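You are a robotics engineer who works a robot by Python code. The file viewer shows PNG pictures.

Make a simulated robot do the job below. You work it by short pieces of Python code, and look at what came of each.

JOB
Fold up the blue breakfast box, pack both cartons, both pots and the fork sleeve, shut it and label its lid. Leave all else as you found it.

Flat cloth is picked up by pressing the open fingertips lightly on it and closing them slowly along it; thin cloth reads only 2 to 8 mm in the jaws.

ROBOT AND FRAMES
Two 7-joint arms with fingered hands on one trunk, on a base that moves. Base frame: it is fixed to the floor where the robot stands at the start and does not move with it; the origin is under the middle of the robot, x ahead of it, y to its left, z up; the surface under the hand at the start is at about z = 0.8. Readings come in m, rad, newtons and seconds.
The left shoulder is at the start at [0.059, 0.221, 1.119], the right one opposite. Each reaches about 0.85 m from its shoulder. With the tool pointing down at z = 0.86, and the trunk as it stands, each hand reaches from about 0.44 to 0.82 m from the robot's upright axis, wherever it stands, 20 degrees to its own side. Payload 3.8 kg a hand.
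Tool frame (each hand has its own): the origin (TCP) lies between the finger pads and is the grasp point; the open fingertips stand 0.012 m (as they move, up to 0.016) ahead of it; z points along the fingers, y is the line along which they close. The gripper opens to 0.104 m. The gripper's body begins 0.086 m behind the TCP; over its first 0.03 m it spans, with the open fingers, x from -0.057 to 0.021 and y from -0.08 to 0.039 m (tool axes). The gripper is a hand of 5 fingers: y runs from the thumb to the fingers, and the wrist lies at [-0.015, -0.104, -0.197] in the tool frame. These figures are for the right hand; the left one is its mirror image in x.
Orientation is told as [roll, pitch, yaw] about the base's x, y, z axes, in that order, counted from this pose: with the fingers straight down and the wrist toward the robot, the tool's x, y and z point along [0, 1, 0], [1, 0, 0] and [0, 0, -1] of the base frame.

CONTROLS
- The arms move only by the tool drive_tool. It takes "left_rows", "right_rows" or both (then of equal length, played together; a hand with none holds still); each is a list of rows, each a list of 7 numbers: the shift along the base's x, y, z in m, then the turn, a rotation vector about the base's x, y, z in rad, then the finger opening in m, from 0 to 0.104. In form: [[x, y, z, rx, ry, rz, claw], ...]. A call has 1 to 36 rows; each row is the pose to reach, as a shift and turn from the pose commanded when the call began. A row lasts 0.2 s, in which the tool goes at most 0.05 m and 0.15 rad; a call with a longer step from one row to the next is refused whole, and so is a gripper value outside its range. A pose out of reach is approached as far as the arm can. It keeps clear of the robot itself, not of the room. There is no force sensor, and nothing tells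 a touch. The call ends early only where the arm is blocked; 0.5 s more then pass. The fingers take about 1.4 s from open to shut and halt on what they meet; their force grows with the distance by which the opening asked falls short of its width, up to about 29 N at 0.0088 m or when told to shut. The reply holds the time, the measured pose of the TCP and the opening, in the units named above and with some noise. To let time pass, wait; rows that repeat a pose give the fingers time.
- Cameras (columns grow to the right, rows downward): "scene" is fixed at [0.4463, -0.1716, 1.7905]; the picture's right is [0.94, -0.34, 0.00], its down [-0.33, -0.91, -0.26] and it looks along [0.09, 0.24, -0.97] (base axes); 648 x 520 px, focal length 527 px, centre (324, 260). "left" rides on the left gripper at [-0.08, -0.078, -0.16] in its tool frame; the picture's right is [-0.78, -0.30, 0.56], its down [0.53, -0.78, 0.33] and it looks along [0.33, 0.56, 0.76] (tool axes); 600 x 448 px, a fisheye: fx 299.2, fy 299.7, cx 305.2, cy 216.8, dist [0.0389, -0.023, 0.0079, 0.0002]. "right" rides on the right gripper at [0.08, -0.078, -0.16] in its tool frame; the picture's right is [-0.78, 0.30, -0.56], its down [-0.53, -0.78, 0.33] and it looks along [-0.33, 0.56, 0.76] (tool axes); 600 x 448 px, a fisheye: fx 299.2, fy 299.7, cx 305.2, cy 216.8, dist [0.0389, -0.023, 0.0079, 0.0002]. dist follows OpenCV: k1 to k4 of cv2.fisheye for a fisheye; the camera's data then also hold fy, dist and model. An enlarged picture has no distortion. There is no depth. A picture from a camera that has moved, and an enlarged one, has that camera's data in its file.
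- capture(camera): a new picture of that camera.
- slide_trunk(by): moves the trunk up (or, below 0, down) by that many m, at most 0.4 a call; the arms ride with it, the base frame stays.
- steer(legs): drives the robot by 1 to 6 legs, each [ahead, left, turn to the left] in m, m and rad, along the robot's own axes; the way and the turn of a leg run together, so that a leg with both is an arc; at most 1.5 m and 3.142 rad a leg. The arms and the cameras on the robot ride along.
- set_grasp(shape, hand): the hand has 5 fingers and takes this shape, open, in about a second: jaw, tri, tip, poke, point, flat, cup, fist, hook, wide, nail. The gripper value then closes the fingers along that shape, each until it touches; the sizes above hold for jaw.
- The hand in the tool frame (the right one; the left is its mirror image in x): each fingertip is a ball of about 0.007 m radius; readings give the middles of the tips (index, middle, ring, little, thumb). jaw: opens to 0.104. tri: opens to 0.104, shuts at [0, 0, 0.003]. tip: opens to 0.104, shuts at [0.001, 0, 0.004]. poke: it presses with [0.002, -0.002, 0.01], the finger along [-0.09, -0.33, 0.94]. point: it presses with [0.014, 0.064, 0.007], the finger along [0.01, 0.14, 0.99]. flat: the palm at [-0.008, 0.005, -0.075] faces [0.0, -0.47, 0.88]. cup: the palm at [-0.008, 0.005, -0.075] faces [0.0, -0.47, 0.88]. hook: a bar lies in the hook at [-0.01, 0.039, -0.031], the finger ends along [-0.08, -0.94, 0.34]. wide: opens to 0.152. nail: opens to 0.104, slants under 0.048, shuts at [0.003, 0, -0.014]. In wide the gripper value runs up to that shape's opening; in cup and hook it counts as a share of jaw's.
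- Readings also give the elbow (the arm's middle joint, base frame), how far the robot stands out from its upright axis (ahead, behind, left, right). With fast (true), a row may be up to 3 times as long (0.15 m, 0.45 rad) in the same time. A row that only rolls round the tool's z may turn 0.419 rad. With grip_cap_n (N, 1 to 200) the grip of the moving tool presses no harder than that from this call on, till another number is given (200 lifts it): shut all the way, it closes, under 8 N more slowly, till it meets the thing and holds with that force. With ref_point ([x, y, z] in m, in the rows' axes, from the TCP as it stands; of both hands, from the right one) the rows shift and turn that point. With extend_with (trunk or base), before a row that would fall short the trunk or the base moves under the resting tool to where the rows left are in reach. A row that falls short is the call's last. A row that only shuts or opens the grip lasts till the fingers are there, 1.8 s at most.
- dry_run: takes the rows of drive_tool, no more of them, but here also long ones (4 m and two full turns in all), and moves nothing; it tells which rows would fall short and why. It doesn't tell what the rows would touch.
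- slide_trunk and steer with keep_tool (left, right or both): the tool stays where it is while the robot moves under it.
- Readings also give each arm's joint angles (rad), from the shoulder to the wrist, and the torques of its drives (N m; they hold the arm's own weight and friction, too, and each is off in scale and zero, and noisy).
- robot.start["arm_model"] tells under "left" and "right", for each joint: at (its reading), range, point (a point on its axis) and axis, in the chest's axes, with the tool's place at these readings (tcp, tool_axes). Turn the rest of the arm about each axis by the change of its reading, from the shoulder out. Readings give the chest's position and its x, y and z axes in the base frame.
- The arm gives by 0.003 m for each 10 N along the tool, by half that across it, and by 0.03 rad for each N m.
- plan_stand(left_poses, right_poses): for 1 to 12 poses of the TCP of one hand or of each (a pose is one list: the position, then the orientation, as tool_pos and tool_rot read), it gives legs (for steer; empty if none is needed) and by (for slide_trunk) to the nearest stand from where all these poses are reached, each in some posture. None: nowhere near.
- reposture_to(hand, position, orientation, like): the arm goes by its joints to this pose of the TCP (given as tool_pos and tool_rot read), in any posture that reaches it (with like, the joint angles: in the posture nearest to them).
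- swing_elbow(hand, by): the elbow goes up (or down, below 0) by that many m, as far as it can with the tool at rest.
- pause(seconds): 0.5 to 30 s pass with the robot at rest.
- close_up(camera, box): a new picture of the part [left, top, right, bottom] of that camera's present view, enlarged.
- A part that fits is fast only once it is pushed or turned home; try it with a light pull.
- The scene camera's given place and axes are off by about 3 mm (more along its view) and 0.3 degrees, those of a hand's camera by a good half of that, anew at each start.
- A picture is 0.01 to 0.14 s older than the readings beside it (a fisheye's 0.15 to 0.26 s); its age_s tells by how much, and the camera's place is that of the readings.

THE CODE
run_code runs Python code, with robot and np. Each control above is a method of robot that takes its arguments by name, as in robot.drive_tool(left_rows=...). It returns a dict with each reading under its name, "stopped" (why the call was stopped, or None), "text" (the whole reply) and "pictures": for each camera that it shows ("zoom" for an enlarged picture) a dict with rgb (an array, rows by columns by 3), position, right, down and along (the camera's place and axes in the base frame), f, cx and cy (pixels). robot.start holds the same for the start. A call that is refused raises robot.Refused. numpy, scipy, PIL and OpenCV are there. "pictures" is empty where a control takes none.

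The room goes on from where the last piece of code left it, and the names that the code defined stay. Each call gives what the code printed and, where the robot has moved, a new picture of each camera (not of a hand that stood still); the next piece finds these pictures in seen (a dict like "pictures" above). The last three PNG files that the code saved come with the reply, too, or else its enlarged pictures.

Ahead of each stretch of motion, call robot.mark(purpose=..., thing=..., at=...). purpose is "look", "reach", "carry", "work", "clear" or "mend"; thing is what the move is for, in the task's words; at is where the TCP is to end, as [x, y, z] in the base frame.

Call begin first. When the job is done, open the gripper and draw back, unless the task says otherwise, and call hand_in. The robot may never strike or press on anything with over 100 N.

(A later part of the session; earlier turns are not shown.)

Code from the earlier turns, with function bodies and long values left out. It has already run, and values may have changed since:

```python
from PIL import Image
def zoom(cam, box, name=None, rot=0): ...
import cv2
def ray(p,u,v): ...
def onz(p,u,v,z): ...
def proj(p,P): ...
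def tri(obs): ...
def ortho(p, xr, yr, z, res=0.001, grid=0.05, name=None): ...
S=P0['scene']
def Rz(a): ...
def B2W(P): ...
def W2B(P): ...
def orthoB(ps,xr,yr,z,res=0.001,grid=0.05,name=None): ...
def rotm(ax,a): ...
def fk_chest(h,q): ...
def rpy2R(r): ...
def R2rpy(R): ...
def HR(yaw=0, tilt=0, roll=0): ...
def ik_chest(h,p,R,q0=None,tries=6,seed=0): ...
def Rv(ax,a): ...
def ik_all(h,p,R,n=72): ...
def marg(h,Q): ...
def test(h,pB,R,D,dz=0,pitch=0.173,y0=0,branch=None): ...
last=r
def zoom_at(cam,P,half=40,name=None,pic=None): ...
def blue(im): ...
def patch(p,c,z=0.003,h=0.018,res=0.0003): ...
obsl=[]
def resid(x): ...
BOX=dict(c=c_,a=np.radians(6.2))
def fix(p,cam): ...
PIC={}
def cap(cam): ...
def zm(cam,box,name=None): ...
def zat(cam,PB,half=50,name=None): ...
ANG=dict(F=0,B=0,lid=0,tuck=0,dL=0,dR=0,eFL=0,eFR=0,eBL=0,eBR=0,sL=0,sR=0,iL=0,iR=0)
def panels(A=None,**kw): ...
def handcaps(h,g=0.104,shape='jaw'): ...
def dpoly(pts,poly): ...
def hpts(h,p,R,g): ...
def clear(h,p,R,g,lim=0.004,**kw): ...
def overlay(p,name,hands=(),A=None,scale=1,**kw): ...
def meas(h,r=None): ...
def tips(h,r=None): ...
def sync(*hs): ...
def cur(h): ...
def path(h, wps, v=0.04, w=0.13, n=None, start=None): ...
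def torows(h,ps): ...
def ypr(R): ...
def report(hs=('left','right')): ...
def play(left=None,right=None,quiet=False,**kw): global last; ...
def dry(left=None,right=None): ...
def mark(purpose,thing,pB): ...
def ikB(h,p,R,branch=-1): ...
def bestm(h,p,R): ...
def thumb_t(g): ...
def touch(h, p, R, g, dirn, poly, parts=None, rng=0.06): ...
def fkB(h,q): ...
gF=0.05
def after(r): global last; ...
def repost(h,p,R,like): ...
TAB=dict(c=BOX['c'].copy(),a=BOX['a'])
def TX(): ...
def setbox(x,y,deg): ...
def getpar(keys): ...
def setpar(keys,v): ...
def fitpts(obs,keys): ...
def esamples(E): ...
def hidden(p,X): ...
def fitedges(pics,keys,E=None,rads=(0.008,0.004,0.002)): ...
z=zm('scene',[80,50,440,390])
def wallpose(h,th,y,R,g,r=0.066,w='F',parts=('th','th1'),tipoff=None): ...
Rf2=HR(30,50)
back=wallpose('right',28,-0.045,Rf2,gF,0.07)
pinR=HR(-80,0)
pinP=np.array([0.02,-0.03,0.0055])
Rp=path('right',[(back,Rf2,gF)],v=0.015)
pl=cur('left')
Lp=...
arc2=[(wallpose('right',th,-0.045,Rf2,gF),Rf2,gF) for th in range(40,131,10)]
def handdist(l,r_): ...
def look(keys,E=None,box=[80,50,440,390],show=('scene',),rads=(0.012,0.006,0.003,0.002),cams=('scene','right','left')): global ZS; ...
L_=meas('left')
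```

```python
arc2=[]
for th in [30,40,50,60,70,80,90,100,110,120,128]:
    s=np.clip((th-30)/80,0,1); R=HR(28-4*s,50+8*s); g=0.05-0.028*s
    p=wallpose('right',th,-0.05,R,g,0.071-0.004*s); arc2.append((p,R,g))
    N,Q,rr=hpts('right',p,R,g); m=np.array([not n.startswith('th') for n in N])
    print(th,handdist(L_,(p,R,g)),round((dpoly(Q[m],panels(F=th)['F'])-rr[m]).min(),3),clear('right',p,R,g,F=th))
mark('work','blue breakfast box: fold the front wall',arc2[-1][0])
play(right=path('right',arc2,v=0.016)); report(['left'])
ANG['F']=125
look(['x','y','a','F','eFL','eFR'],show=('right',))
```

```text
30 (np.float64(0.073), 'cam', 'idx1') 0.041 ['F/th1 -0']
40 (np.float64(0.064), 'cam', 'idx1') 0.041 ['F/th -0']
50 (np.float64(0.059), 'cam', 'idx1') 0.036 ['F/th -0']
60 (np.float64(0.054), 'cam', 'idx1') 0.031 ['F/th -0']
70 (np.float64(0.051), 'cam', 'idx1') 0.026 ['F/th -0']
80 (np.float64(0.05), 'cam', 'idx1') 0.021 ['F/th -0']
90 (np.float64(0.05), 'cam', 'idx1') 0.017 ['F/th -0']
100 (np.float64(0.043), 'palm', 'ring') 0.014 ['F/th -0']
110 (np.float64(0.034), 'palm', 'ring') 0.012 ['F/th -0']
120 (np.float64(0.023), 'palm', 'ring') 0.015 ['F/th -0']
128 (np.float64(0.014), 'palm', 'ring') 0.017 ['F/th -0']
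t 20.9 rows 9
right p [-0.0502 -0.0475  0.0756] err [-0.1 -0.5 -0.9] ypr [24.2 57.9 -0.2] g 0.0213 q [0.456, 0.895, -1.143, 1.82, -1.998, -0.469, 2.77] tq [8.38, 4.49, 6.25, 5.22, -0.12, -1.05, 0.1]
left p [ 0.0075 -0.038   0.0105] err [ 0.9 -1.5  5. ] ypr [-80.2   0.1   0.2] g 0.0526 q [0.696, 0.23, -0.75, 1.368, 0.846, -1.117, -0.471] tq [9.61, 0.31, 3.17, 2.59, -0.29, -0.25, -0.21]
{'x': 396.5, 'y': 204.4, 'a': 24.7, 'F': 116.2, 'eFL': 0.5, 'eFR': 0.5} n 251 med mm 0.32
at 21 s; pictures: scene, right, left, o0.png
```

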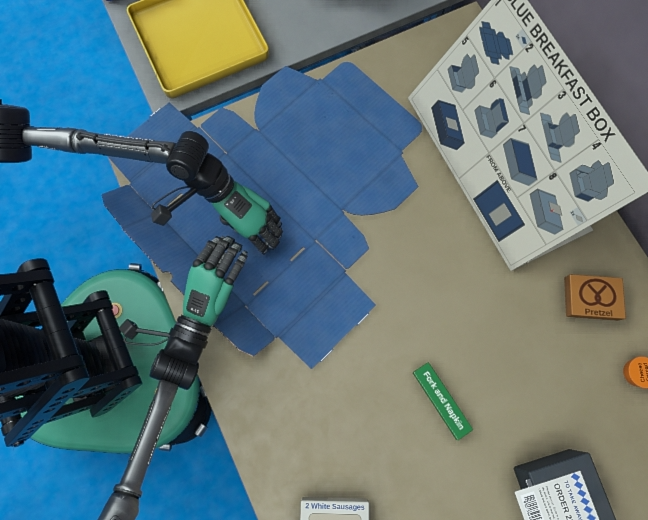

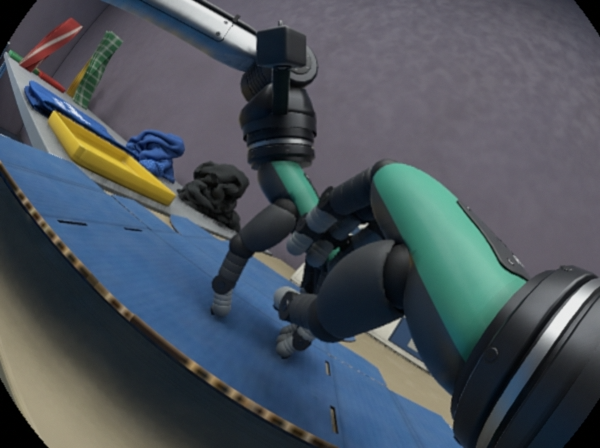

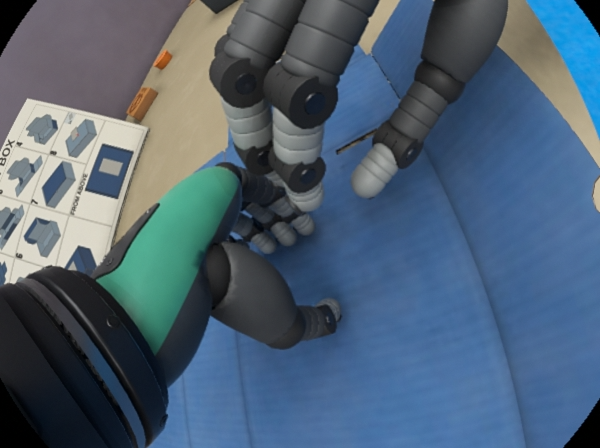

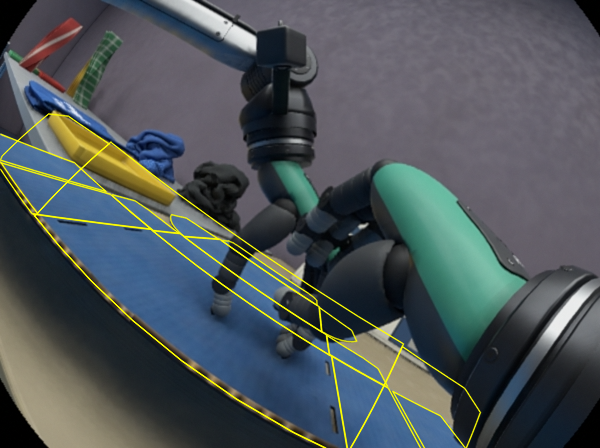

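```python
ANG.update(F=33,eFL=0,eFR=0)
look(['x','y','a','F','eFL','eFR'],show=())
overlay(PIC['right'],'o1.png',hands=['right'],scale=1.5)
overlay(ZS,'o2.png')
z=zm('left',[230,0,530,260]); overlay(z,'o3.png',hands=['right'])
print(last['right_fingertips'],tips('right').round(3))
```

```text
{'x': 396.5, 'y': 204.3, 'a': 24.8, 'F': 33.2, 'eFL': -0.4, 'eFR': 4.5} n 395 med mm 0.35
[[0.0062, 0.0185, 0.0035], [-0.0106, 0.0189, 0.0034], [-0.0268, 0.0179, 0.0], [-0.0424, 0.0204, -0.0121], [0.001, -0.0188, 0.0029]] [[-0.043 -0.035  0.089]
 [-0.036 -0.051  0.09 ]
 [-0.033 -0.067  0.091]
 [-0.035 -0.085  0.099]
 [-0.06  -0.048  0.058]]
at 21 s; pictures: o1.png, o2.png, o3.png
```

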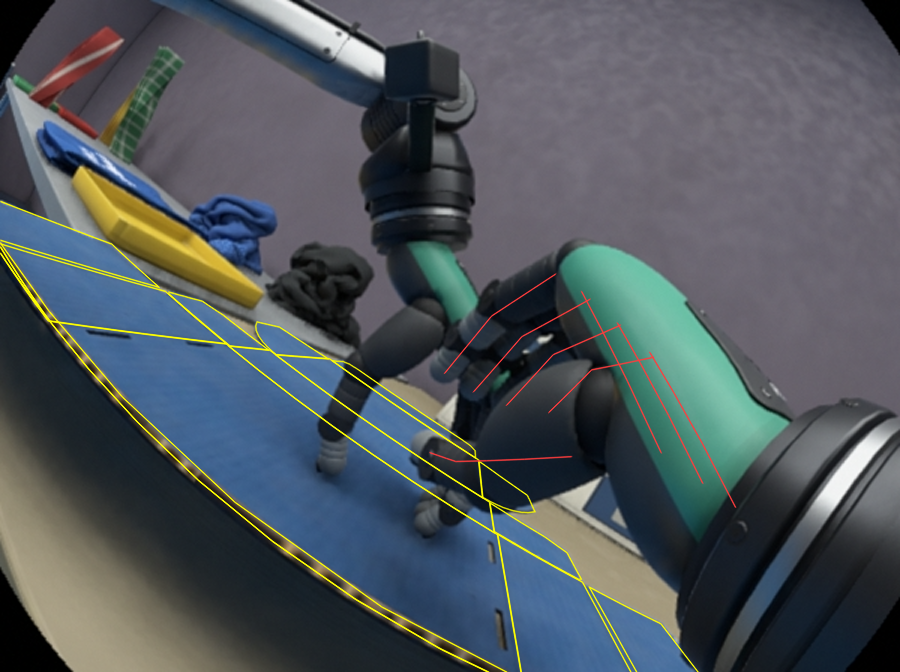

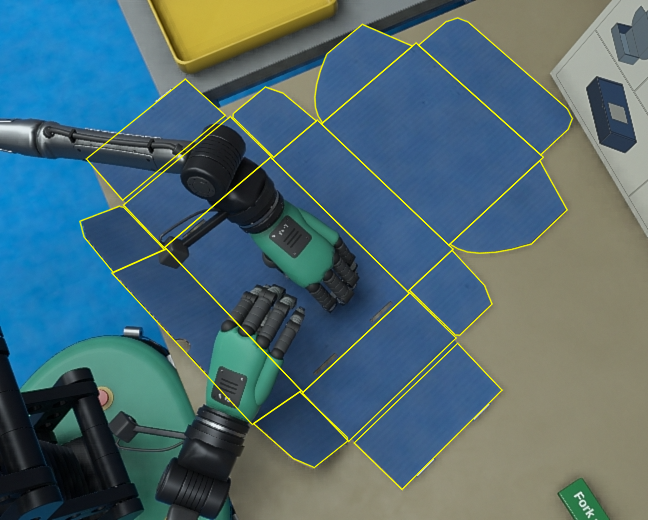

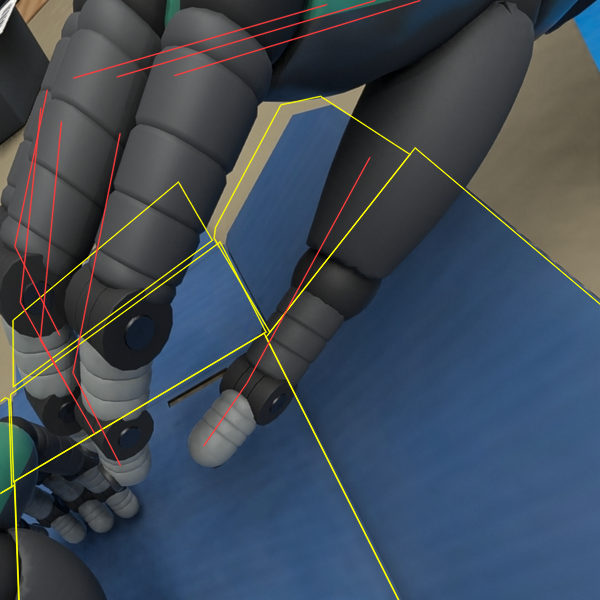

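```python
for F in(33,38,45,55): print(F,clear('right',*meas('right'),lim=0.02,F=F))
print(last['left_fingertips'],tips('left').round(4))
zat('scene',[-0.14,-0.13,0.04],50,'o1.png')
zm('right',[250,290,450,448],'o2.png');
z=zm('left',[330,0,450,120]); overlay(z,'o3.png')
```

```text
33 ['F/flange 19']
38 ['F/flange 18', 'eFR/flange 20']
45 ['F/flange 18', 'eFR/flange 20']
55 ['F/th1 11', 'eFR/palm 19']
[[-0.0064, 0.0354, 0.0045], [0.0113, 0.0363, 0.0028], [0.0263, 0.0372, -0.0005], [0.0435, 0.0391, -0.0119], [0.0001, -0.0292, 0.0014]] [[ 0.0048 -0.073   0.0061]
 [ 0.0224 -0.071   0.0078]
 [ 0.0374 -0.0694  0.0112]
 [ 0.0546 -0.0684  0.0226]
 [ 0.0006 -0.0082  0.009 ]]
at 21 s; pictures: o1.png, o2.png, o3.png
```

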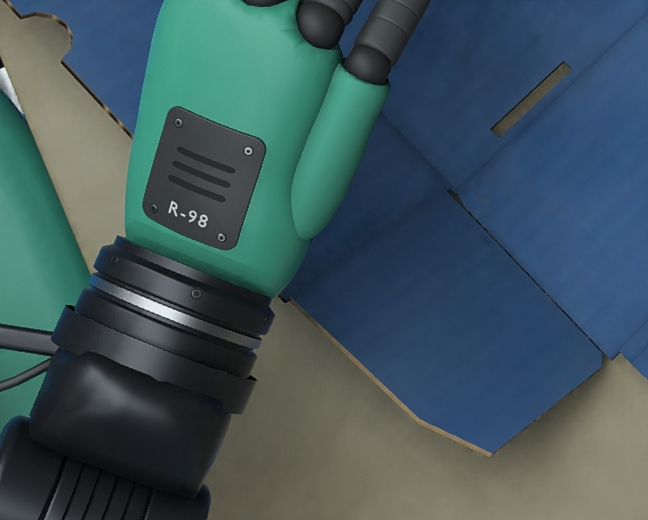

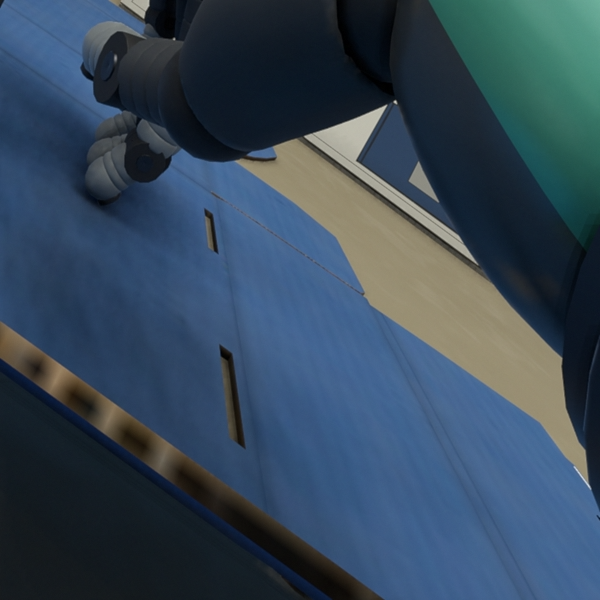

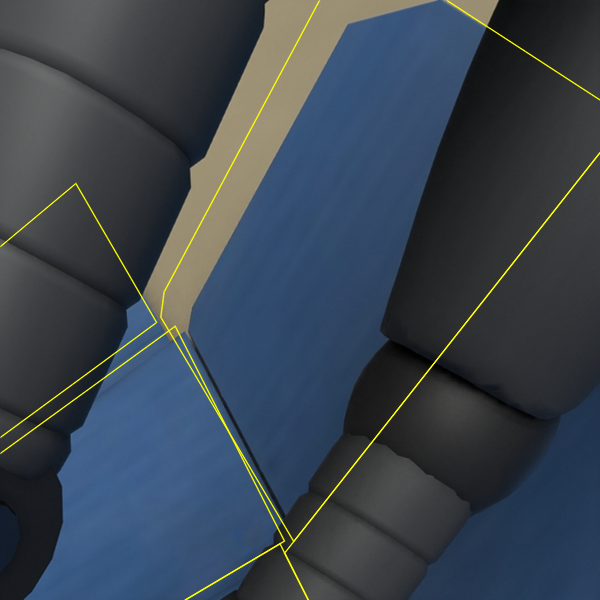

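```python
ANG.update(eFL=0,eFR=0)
L_=meas('left')
midtip=np.array([-0.011,0.007,0.004])
arc3=[]; ths=[33,42,52,62,72,82,92,102,112,122,130]
for th in ths:
    R=HR(np.interp(th,[33,90],[16,8]),np.interp(th,[33,130],[60,48])); r_=np.interp(th,[33,75,100,130],[0.075,0.062,0.064,0.068])
    p=wallpose('right',th,-0.045,R,0,r_,parts=None,tipoff=midtip); arc3.append((p,R,0.0))
    print(th,p.round(3),handdist(L_,(p,R,0)),clear('right',p,R,0,F=th),bestm('right',p,R))
a0=arc3[0]
Rp=path('right',[(np.array([-0.13,-0.048,0.082]),HR(20,58),0.005),(a0[0]+[-0.028,0,0.04],a0[1],0),(a0[0]+[-0.02,0,0.0],a0[1],0,0.02),(a0[0]+[-0.004,0,-0.001],a0[1],0,0.012)],v=0.035)
for x in Rp: print(x[0].round(3),clear('right',*x,lim=0.008))
dry(right=Rp+arc3)
```

```text
33 [-0.175 -0.036  0.021] (np.float64(0.128), 'cam', 'idx1') ['F/ring -0', 'table/wrist -31'] 0.56
42 [-0.167 -0.036  0.031] (np.float64(0.115), 'cam', 'idx1') ['F/ring -0', 'table/wrist -16'] 0.56
52 [-0.157 -0.036  0.041] (np.float64(0.101), 'cam', 'idx1') ['F/ring -0', 'table/wrist -1'] 0.51
62 [-0.144 -0.036  0.049] (np.float64(0.088), 'cam', 'idx1') ['F/ring -0'] 0.48
72 [-0.131 -0.036  0.054] (np.float64(0.076), 'cam', 'idx1') ['F/ring -0'] 0.47
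82 [-0.118 -0.035  0.058] (np.float64(0.065), 'cam', 'idx1') ['F/ring -0'] 0.46
92 [-0.106 -0.035  0.061] (np.float64(0.056), 'cam', 'idx1') ['F/mid -0'] 0.46
102 [-0.095 -0.035  0.062] (np.float64(0.05), 'cam', 'idx1') ['F/mid -0'] 0.47
112 [-0.083 -0.035  0.062] (np.float64(0.047), 'cam', 'idx1') ['F/mid -0'] 0.48
122 [-0.072 -0.035  0.059] (np.float64(0.042), 'palm', 'mid1') ['F/mid -0'] 0.51
130 [-0.063 -0.035  0.056] (np.float64(0.032), 'palm', 'mid1') ['F/mid -0'] 0.53
[-0.07  -0.047  0.079] []
[-0.104 -0.048  0.082] []
[-0.138 -0.048  0.082] []
[-0.179 -0.041  0.074] []
[-0.203 -0.036  0.061] []
[-0.201 -0.036  0.04 ] ['table/wrist -12']
[-0.196 -0.036  0.021] ['table/wrist -31']
[-0.186 -0.036  0.02 ] ['table/wrist -32']
[-0.179 -0.036  0.02 ] ['F/ring 4', 'table/wrist -32']
20 every row is in reach
right fingertips at the last pose, as now bent (base frame): [[0.363, 0.159, 0.87], [0.373, 0.145, 0.871], [0.379, 0.13, 0.873], [0.382, 0.113, 0.883], [0.345, 0.14, 0.843]]
at 21 s; pictures: scene
```

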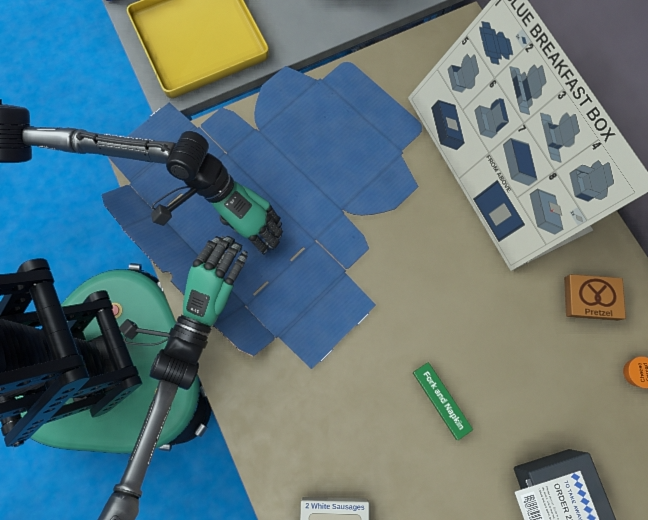

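```python
def toTab(Q): return (B2W(Q)-TAB['c'])@Rz(TAB['a'])
def clear(h,p,R,g,lim=0.004,**kw):
    N,Q,rr=hpts(h,p,R,g); out=[]
    for k,poly in panels(**kw).items():
        d=dpoly(Q,poly)-rr-0.0008; i=np.argmin(d)
        if d[i]<lim: out.append('%s/%s %.0f'%(k,N[i],d[i]*1e3))
    T=toTab(Q); d=np.hypot(np.maximum(-0.128-T[:,0],0),np.maximum(Q[:,2]+0.001,0))-rr; i=np.argmin(d)
    if d[i]<lim: out.append('table/%s %.0f'%(N[i],d[i]*1e3))
    return out
print([clear('right',*x) for x in Rp])
mark('mend','blue breakfast box: get behind the front wall again',a0[0])
play(right=Rp,quiet=True)
mark('work','blue breakfast box: fold the front wall',arc3[-1][0])
play(right=path('right',arc3[1:6],v=0.012)); report(['left'])
ANG['F']=78
look(['x','y','a','F'],show=('right',))
print(last['right_fingertips'],last['left_fingertips'])
```

```text
[[], [], [], [], [], [], [], [], ['F/ring 4', 'table/th1 3']]
t 25.0 rows 8
right p [-0.1191 -0.0342  0.0566] err [-1.4  1.1 -1.7] ypr [ 9.3 54.1 -0.2] g 0.0001 q [0.072, 0.878, -0.979, 2.046, -1.573, -0.613, 2.103] tq [6.79, 2.97, 5.8, 7.25, -0.67, -0.82, 0.1]
left p [ 0.0054 -0.0366  0.0107] err [ 1.  -1.1  5.2] ypr [-80.6  -0.1   0.2] g 0.0556 q [0.698, 0.23, -0.75, 1.368, 0.845, -1.121, -0.469] tq [8.95, 0.7, 3.34, 2.91, -0.12, -0.16, -0.15]
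{'x': 396.8, 'y': 205.1, 'a': 24.7, 'F': 79.8} n 363 med mm 0.41
[[0.0073, 0.0046, 0.0035], [-0.0111, 0.0026, 0.0014], [-0.0272, 0.0039, 0.001], [-0.0433, 0.0057, -0.012], [-0.0013, 0.0019, 0.0002]] [[-0.0058, 0.0363, 0.0033], [0.0113, 0.0363, 0.0028], [0.0263, 0.0372, -0.0005], [0.0435, 0.0391, -0.0119], [0.0001, -0.0329, 0.0026]]
at 25 s; pictures: scene, right, left, o0.png
```

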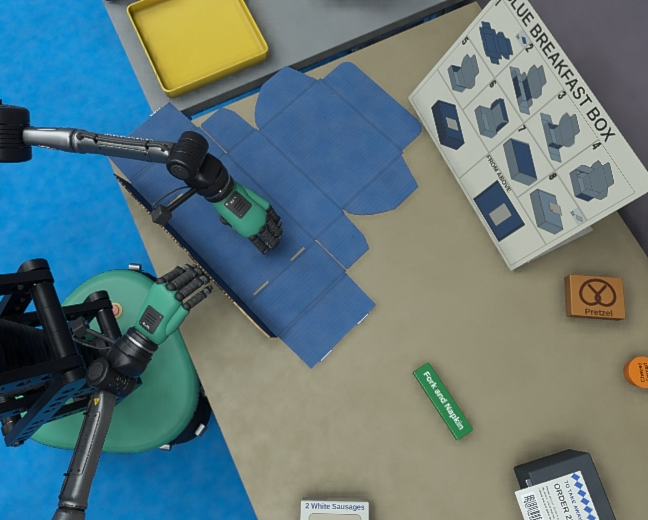

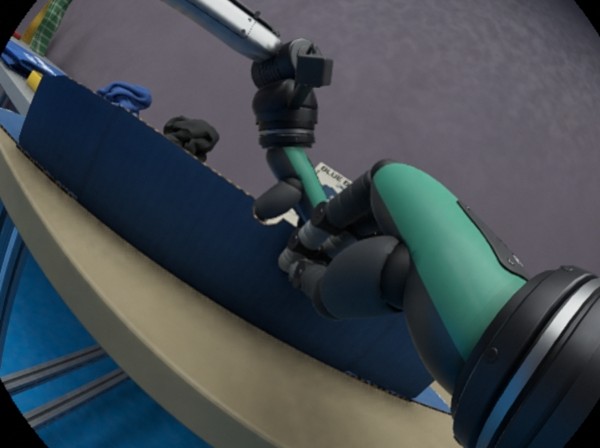

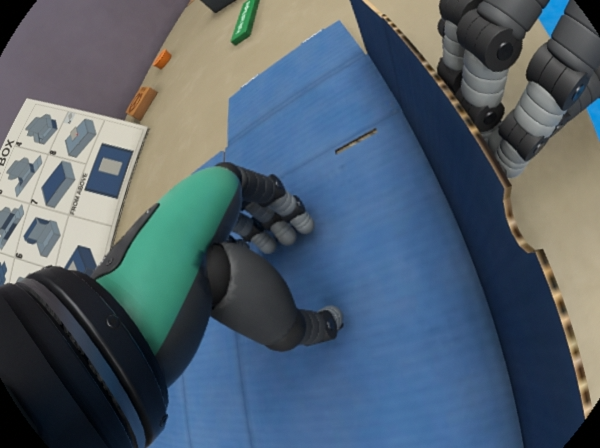

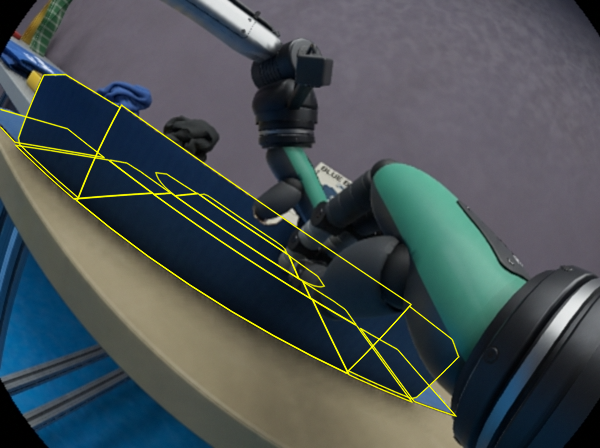

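```python
play(right=path('right',arc3[6:],v=0.012)); report(['left'])
ANG['F']=126
look(['x','y','a','F'],show=('right',))
print(last['right_fingertips'],last['left_fingertips'])
```

```text
t 26.7 rows 6
right p [-0.0646 -0.0338  0.0569] err [-1.5  1.3  1.4] ypr [ 8.1 48.  -0.1] g 0.0001 q [0.199, 0.752, -0.944, 1.979, -1.136, -0.501, 1.724] tq [7.92, 1.9, 5.41, 5.48, -0.57, -0.13, 0.16]
left p [ 0.0048 -0.0371  0.0107] err [ 1.  -1.   5.2] ypr [-80.5  -0.1   0.2] g 0.0559 q [0.698, 0.23, -0.75, 1.368, 0.845, -1.119, -0.471] tq [8.9, 0.08, 2.78, 2.97, -0.01, -0.15, -0.23]
{'x': 397.0, 'y': 205.6, 'a': 24.7, 'F': 126.1} n 339 med mm 0.37
[[0.0072, 0.004, 0.004], [-0.0106, 0.002, 0.0029], [-0.0271, 0.0027, 0.0001], [-0.0433, 0.0057, -0.012], [-0.0013, 0.0019, 0.0002]] [[-0.0058, 0.0363, 0.0033], [0.0113, 0.0363, 0.0028], [0.0263, 0.0372, -0.0005], [0.0435, 0.0391, -0.0119], [0.0003, -0.0341, 0.0036]]
at 27 s; pictures: scene, right, o0.png
```

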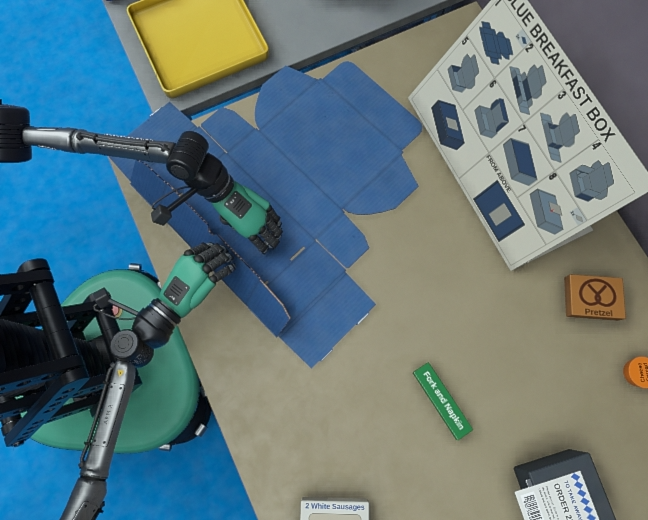

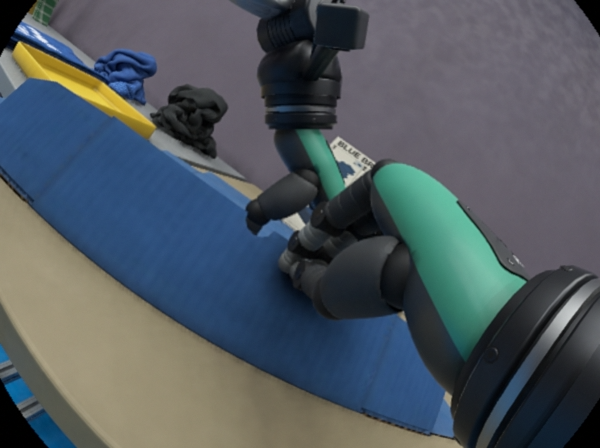

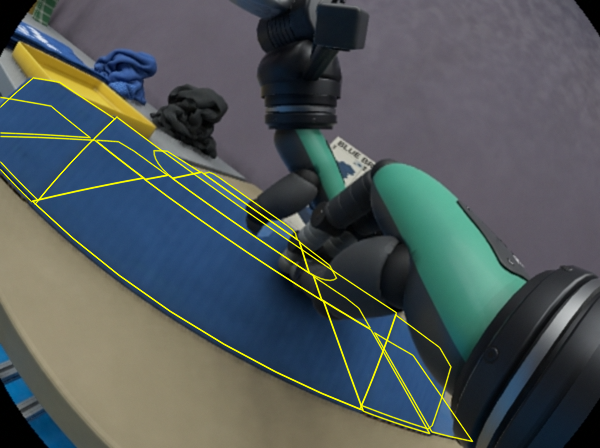

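```python
mark('clear','blue breakfast box: front wall',arc3[3][0])
play(right=path('right',[arc3[8],arc3[6],(arc3[3][0]+[0,0,0.005],arc3[6][1],0)],v=0.022))
for F0 in (70,88):
    ANG['F']=F0
    look(['x','y','a','F'],show=())
overlay(PIC['left'],'o0.png')
```

```text
t 28.4 rows 5
right p [-0.1436 -0.0369  0.0542] err [ 0.6 -1.2  0.3] ypr [ 8.  52.8 -0.2] g 0.0001 q [-0.03, 0.902, -0.939, 2.1, -1.573, -0.635, 2.063] tq [4.53, 3.69, 3.98, 6.35, -0.53, -0.52, 0.14]
{'x': 397.1, 'y': 205.7, 'a': 24.7, 'F': 63.5} n 385 med mm 0.47
{'x': 397.1, 'y': 205.7, 'a': 24.7, 'F': 90.0} n 366 med mm 0.44
at 28 s; pictures: scene, right, o0.png
```

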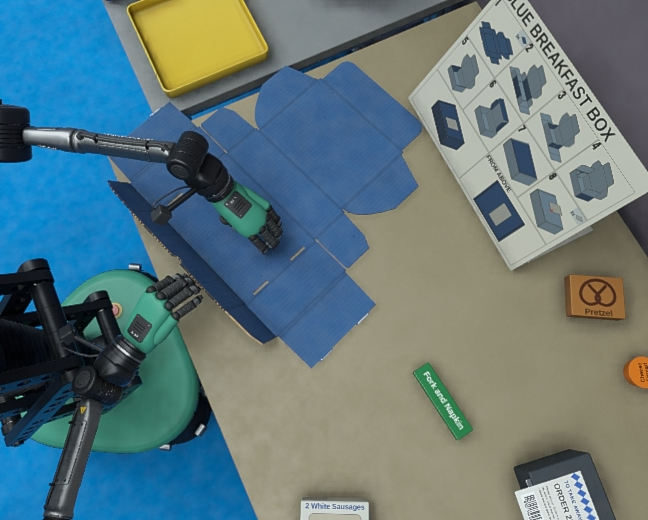

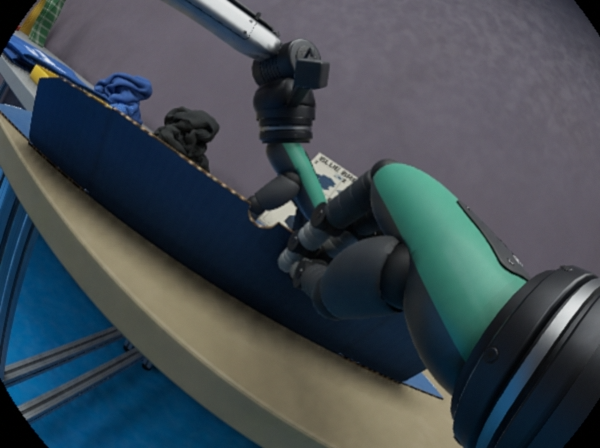

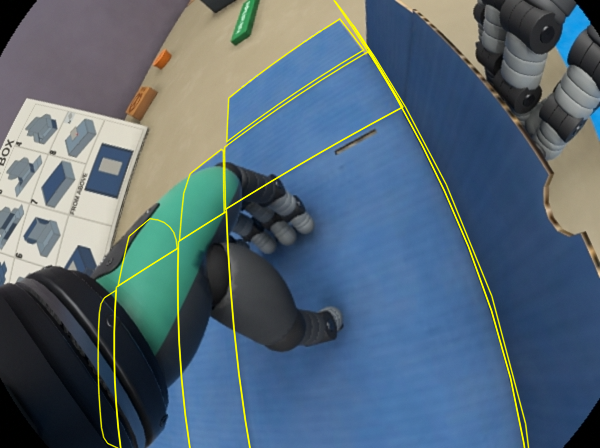

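```python
ANG['F']=63.5
# neighbour table: far corner and tray corners, from the scene camera and the left camera at the stand
print(list(seen.keys()))
Lst=[o[2] for o in obsl if o[1]=='left']
zs=zm('scene',[90,0,400,200],'o1.png')
zt=zm('scene',[190,30,330,140],'o2.png')
sv=dict(BOX); BOX.update(TAB)
o=orthoB([PIC['scene'],zs],(-0.2,0.6),(0.0,0.6),0.0,res=0.001,name='o3.png'); BOX.update(sv)
print(toTab(np.zeros(3)),np.degrees(BOX['a']-TAB['a']))
```

```text
['scene', 'right', 'left']
[0.05271857 0.01423997 0.        ] 18.480266136739548
at 28 s; pictures: o1.png, o2.png, o3.png
```

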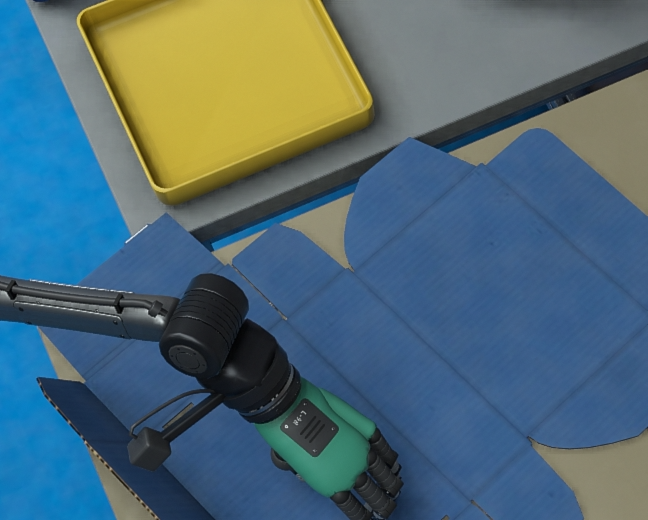

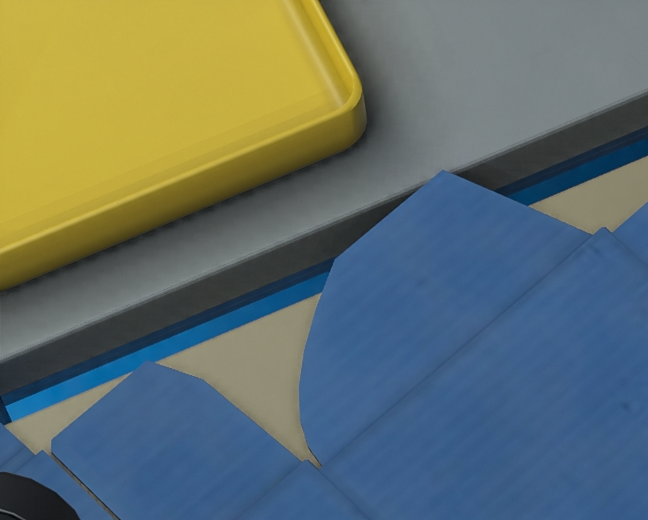

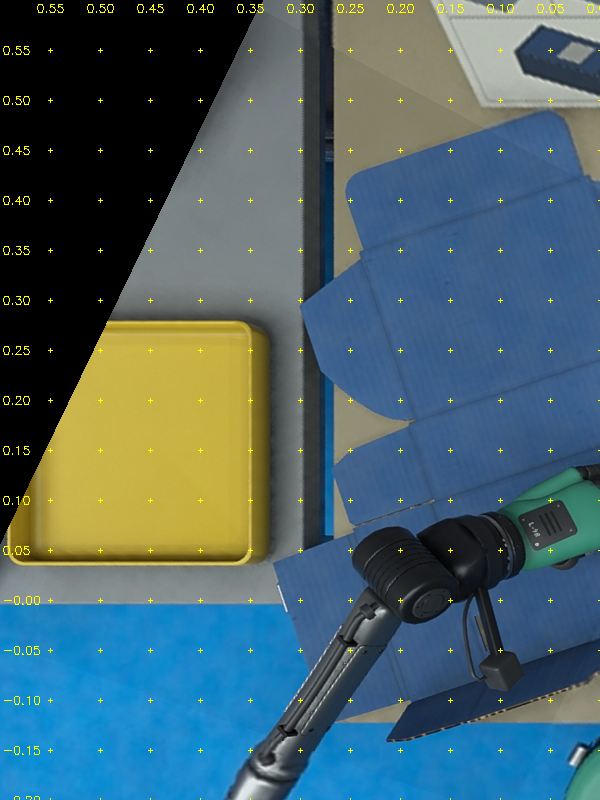

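```python
midtip=np.array([-0.011,0.003,0.004])
pinR=HR(-82,0); pinP=np.array([0.052,0.055,0.0055]); gP=0.05
ths=[47,60,72,85,100,115,130,145,160,172,180]; arc4=[]
for th in ths:
    R=HR(15,np.interp(th,[47,130,180],[56,48,46])); r_=np.interp(th,[47,80,180],[0.064,0.058,0.056])
    p=wallpose('right',th,0.04,R,0,r_,parts=None,tipoff=midtip); arc4.append((p,R,0.0))
    print(th,p.round(3),handdist((pinP+[0,0,.005],pinR,gP),(p,R,0)),clear('right',p,R,0,F=th),bestm('right',p,R))
pr=cur('right'); pl=cur('left')
Rp=path('right',[(pr[0]+[-0.018,0.015,-0.012],pr[1],0),arc4[0]],v=0.02)
Lp=[pl]*2+path('left',[(pl[0]+[0.002,0.004,0.022],pl[1],.055),(pinP+[-0.004,-0.01,0.025],pinR,gP),(pinP+[0,0,0.009],pinR,gP,0.015),(pinP,pinR,gP,0.006)],v=0.03)
print([clear('right',*x,F=52) for x in Rp],bestm('left',pinP,pinR))
mark('reach','blue breakfast box: pin the base farther back',pinP)
play(left=Lp,right=Rp)
ANG['F']=56
look(['x','y','a','F'],show=('left',))
```

```text
47 [-0.162  0.049  0.03 ] (np.float64(0.145), 'cam', 'idx1') ['F/ring -0'] 0.54
60 [-0.149  0.049  0.043] (np.float64(0.127), 'cam', 'idx1') ['F/ring -0'] 0.5
72 [-0.133  0.049  0.052] (np.float64(0.111), 'cam', 'idx1') ['F/ring -0'] 0.48
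85 [-0.117  0.049  0.057] (np.float64(0.098), 'cam', 'idx1') ['F/ring -0'] 0.48
100 [-0.1    0.049  0.06 ] (np.float64(0.086), 'cam', 'idx1') ['F/ring -0'] 0.49
115 [-0.084  0.049  0.057] (np.float64(0.077), 'cam', 'idx1') ['F/ring -0'] 0.53
130 [-0.069  0.049  0.05 ] (np.float64(0.072), 'cam', 'idx1') ['F/mid -0'] 0.57
145 [-0.058  0.049  0.041] (np.float64(0.073), 'palm', 'ring1') ['F/th -0'] 0.63
160 [-0.05   0.049  0.031] (np.float64(0.066), 'palm', 'ring1') ['F/th -0'] 0.67
172 [-0.045  0.049  0.023] (np.float64(0.062), 'palm', 'ring1') ['F/th -0'] 0.71
180 [-0.043  0.049  0.017] (np.float64(0.061), 'palm', 'ring1') ['base/th -0', 'F/th -0', 'table/th 3'] 0.73
[['F/mid -4'], [], [], [], [], []] 1.05
t 30.9 rows 10
left p [0.052  0.0543 0.0116] err [ 0.  -0.7  6.1] ypr [-81.8   0.3   0.2] g 0.0498 q [0.667, 0.403, -0.63, 1.377, 1.035, -1.155, -0.691] tq [8.73, 2.12, 2.86, 3.2, -0.11, 0.02, -0.25]
right p [-0.1631  0.0489  0.0307] err [-1.3 -0.4  1.1] ypr [15.3 56.  -0.3] g 0.0001 q [0.007, 0.744, -1.103, 1.974, -1.829, -0.651, 2.157] tq [3.82, 2.05, 2.8, 7.06, -0.6, -0.65, 0.13]
{'x': 397.1, 'y': 205.7, 'a': 24.7, 'F': 61.6} n 393 med mm 0.59
at 32 s; pictures: scene, right, left, o0.png
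```

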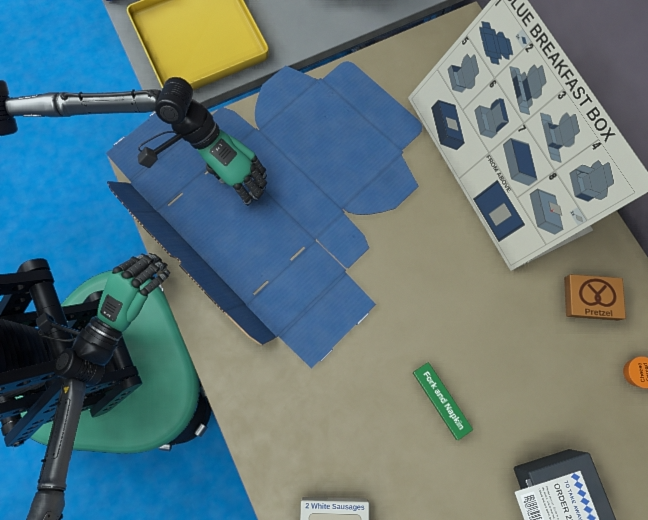

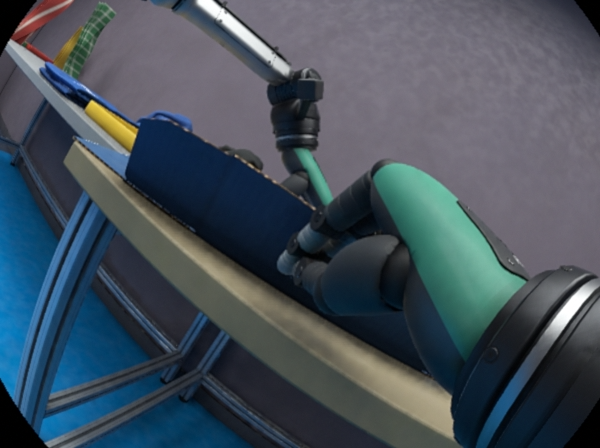

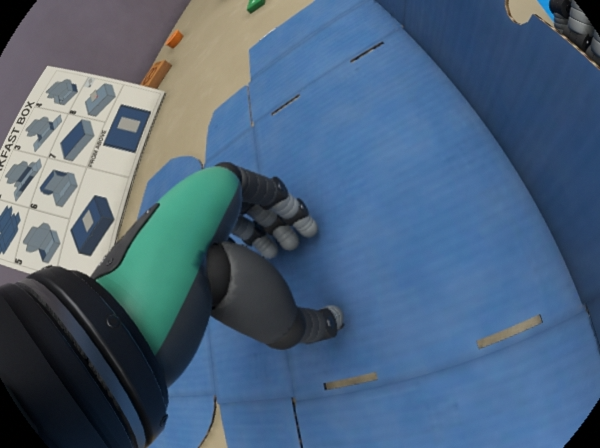

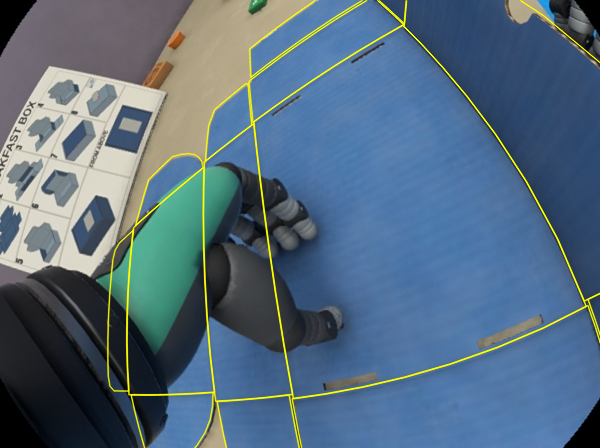

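```python
mark('work','blue breakfast box: crease the front wall',arc4[-2][0])
play(right=path('right',arc4[1:-1],v=0.016)); report(['left'])
ANG['F']=168
look(['x','y','a','F'],show=('left',))
print(last['right_fingertips'],tips('right').round(3))
```

```text
t 34.6 rows 10
right p [-0.0482  0.0505  0.0354] err [-2.7  1.1 12.3] ypr [15.6 47.2 -1.1] g 0.0001 q [0.218, 0.52, -0.983, 1.834, -1.126, -0.396, 1.557] tq [1.57, 2.89, 0.42, -3.25, 1.04, -0.09, 0.2]
left p [0.0506 0.0543 0.0114] err [-1.4 -0.7  5.9] ypr [-82.    0.1   0.5] g 0.0482 q [0.668, 0.403, -0.632, 1.374, 1.031, -1.155, -0.695] tq [9.57, 0.66, 2.76, 3.25, 0.38, -0.13, -0.03]
{'x': 405.7, 'y': 210.0, 'a': 25.1, 'F': 146.3} n 407 med mm 0.56
[[0.0074, 0.0016, 0.0033], [-0.01, 0.0037, 0.0018], [-0.0266, 0.0033, 0.0008], [-0.0433, 0.0057, -0.012], [-0.0014, 0.0079, -0.0019]] [[-0.056  0.059  0.034]
 [-0.051  0.042  0.037]
 [-0.048  0.026  0.038]
 [-0.052  0.008  0.048]
 [-0.053  0.05   0.043]]
at 35 s; pictures: scene, right, o0.png
```

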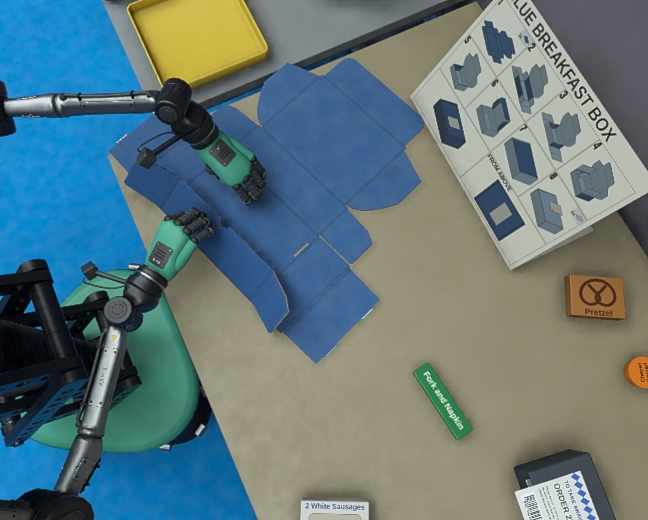

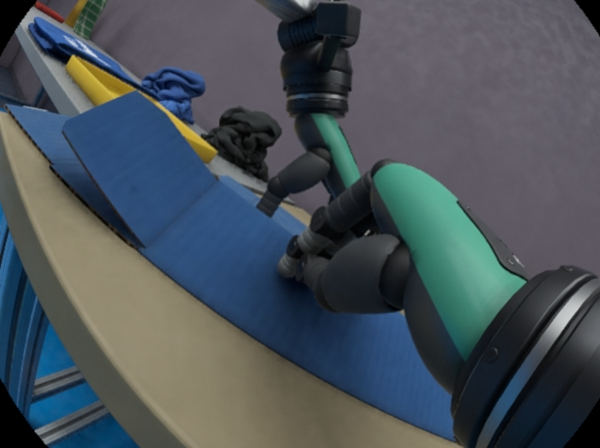

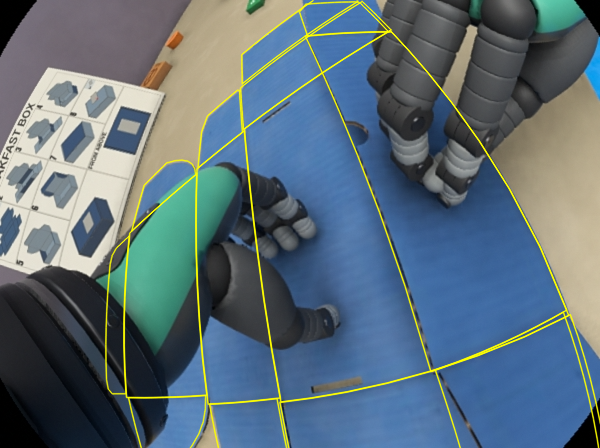

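```python
ANG.update(eFL=-28,eFR=-28)
look(['x','y','a','F','eFL','eFR','sL','sR'],show=())
zm('right',[30,70,250,290],'o1.png')
zat('scene',[-0.07,-0.17,0.02],45,'o2.png')
zm('left',[400,250,600,448],'o3.png');
```

```text
{'x': 405.7, 'y': 210.0, 'a': 25.1, 'F': 146.4, 'eFL': -27.0, 'eFR': -23.9, 'sL': -0.3, 'sR': -0.5} n 434 med mm 0.43
at 35 s; pictures: o1.png, o2.png, o3.png
```

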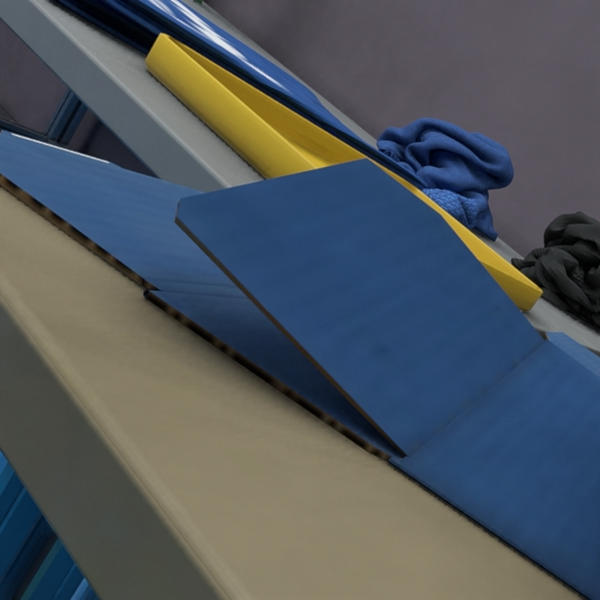

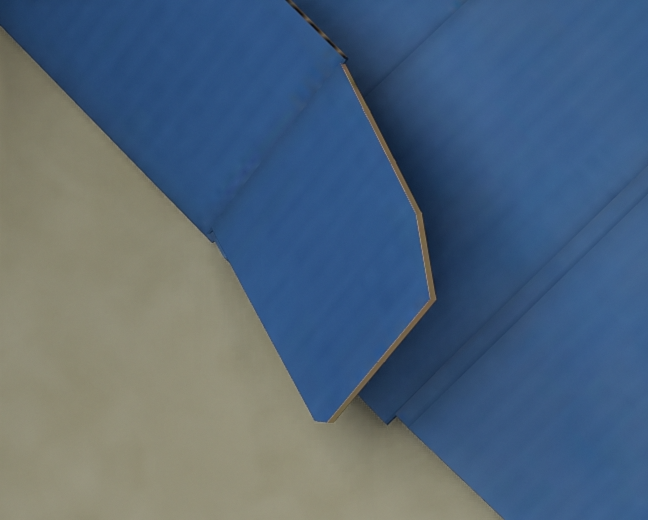

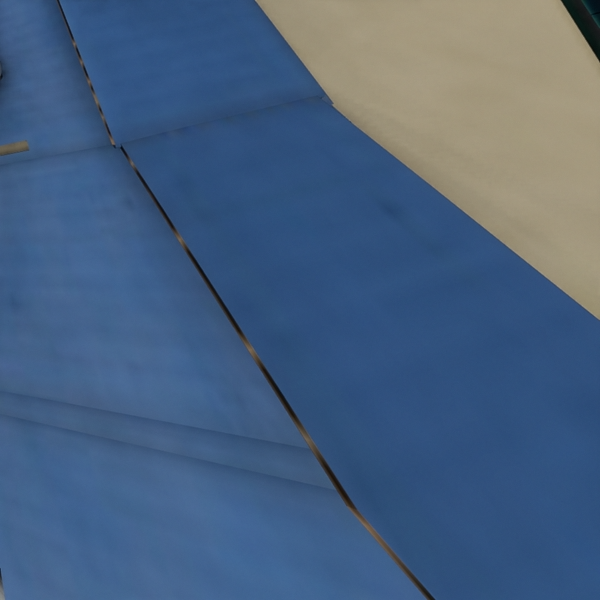

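```python
print(proj(S,B2W([0,0,0])), toTab(np.array([[0.42,-0.11,0],[0.32,0.196,0],[0.252,0.196,0],[0.086,0.302,0]])).round(3))
def tabvec(v): return Rz(TAB['a']-BOX['a'])@np.array(v,float)
pr=meas('right'); Rr=cur('right')[1]; pl=cur('left')
e=pr[0]+[-0.002,0,-0.002]
d=tabvec([-0.022,0,0])
mark('mend','blue breakfast box: ease the fold and draw the blank back from the card',e+d)
Rp=[((cur('right')[0]+e)/2,Rr,0),(e,Rr,0)]+[(e+d*s,Rr,0) for s in(.15,.4,.65,.88,1)]
Lp=[pl,pl]+[(pl[0]+d*s,pl[1],pl[2]) for s in(.15,.4,.65,.88,1)]
play(left=Lp,right=Rp)
BOX['c']=B2W(d*0.8); ANG.update(F=143,eFL=-15,eFR=-15)
look(['x','y','a','F','eFL','eFR'],show=())
print(last['left_fingertips'])
a=cv2.absdiff(S['rgb'],PIC['scene']['rgb'])[:300,380:]; Image.fromarray(np.clip(a.astype(int)*2,0,255).astype(np.uint8)).resize((536,600)).save('o1.png')
```

```text
[239.51918315 220.2631768 ] [[0.495 0.05  0.   ]
 [0.301 0.307 0.   ]
 [0.237 0.285 0.   ]
 [0.045 0.331 0.   ]]
t 36.5 rows 7
left p [0.0242 0.0602 0.0107] err [ 2.2 -1.2  5.2] ypr [-82.5   0.1   0.4] g 0.0497 q [0.609, 0.443, -0.628, 1.484, 1.018, -1.159, -0.644] tq [7.62, 2.46, 2.7, 1.94, -0.01, -0.65, -0.12]
right p [-0.0812  0.057   0.0346] err [-0.9 -0.7  1.2] ypr [14.8 46.4 -0.2] g 0.0001 q [0.166, 0.557, -0.995, 1.909, -1.108, -0.429, 1.524] tq [5.66, 0.26, 3.42, 6.0, -0.41, -0.01, 0.15]
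{'x': 405.6, 'y': 210.1, 'a': 25.1, 'F': 127.8, 'eFL': -10.8, 'eFR': -6.8} n 412 med mm 0.42
[[-0.0072, 0.0323, 0.0032], [0.0105, 0.0323, 0.0035], [0.0274, 0.0334, -0.0007], [0.0432, 0.0345, -0.0126], [0.0013, -0.0328, 0.0029]]
at 37 s; pictures: scene, right, left, o1.png
```

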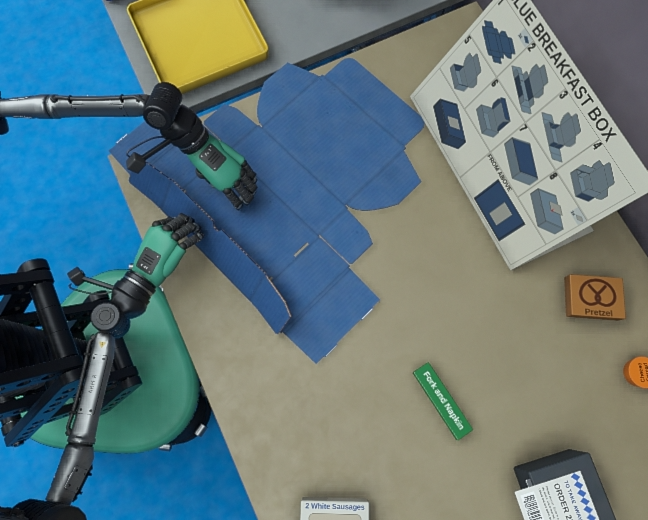

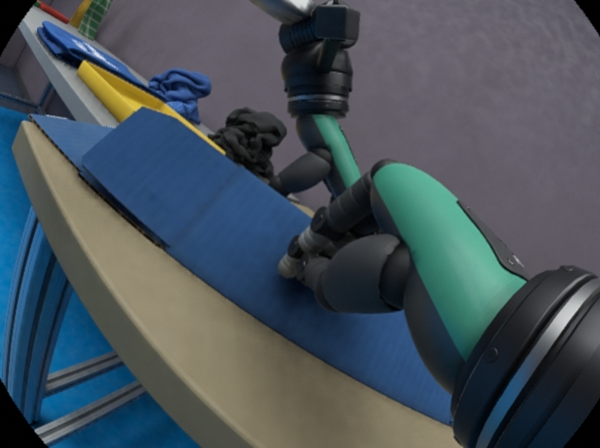

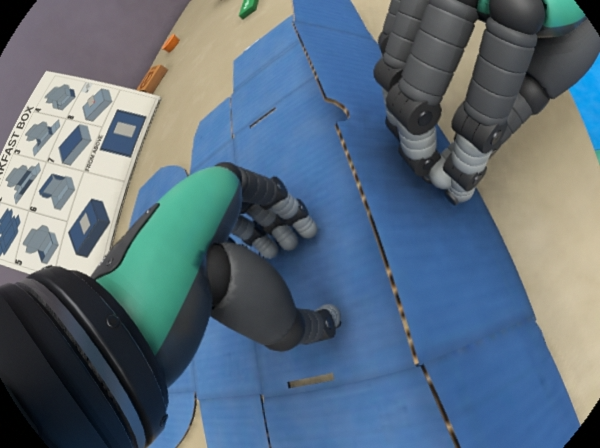

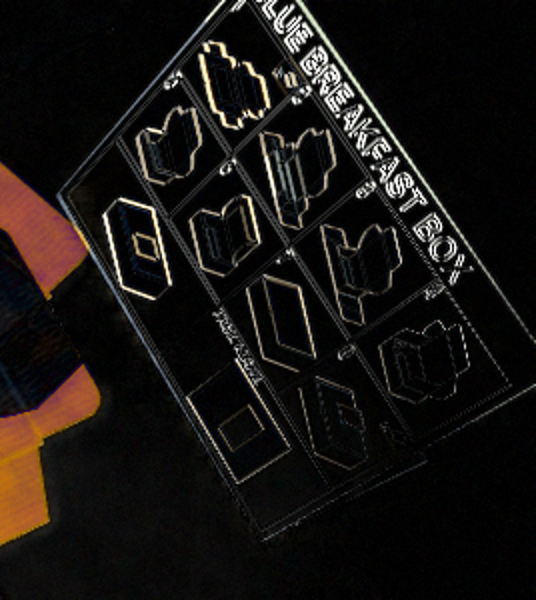

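```python
def wallpt(th,r,y,off=0.0076,w='F'):
    t=np.radians(th); sx=-1 if w=='F' else 1
    return np.array([sx*(.0915+r*np.cos(t)+off*np.sin(t)),y,0.0008+r*np.sin(t)-off*np.cos(t)])
Rr=HR(12,45); mt=np.array([-0.010,0.0035,0.003])
print(tips('right').round(3),wallpt(127.8,0.033,0.045))
wp=[(wallpt(124,0.045,0.047)-Rr@mt,Rr,0),(wallpt(128,0.054,0.047)-Rr@mt,Rr,0),(wallpt(137,0.054,0.047)-Rr@mt,Rr,0),(wallpt(143,0.054,0.047)-Rr@mt,Rr,0,0.005)]
mark('work','blue breakfast box: hold the front wall folded',wp[-1][0])
play(right=path('right',wp,v=0.01))
ANG.update(F=140,eFL=-15,eFR=-15)
look(['x','y','a','F','eFL','eFR'],show=())
```

```text
[[-0.08   0.065  0.033]
 [-0.073  0.049  0.035]
 [-0.072  0.032  0.037]
 [-0.075  0.014  0.047]
 [-0.077  0.058  0.042]] [-0.07727925  0.045       0.03153321]
t 38.1 rows 5
right p [-0.0614  0.0548  0.0406] err [-1.9 -1.1  1.6] ypr [11.7 45.   0. ] g 0.0001 q [0.222, 0.517, -1.009, 1.888, -0.974, -0.494, 1.415] tq [7.42, -0.06, 3.93, 5.79, -0.34, 0.14, 0.13]
{'x': 405.9, 'y': 210.2, 'a': 25.1, 'F': 138.2, 'eFL': -11.7, 'eFR': -7.9} n 435 med mm 0.42
at 38 s; pictures: scene, right, 177_zoom.png
```

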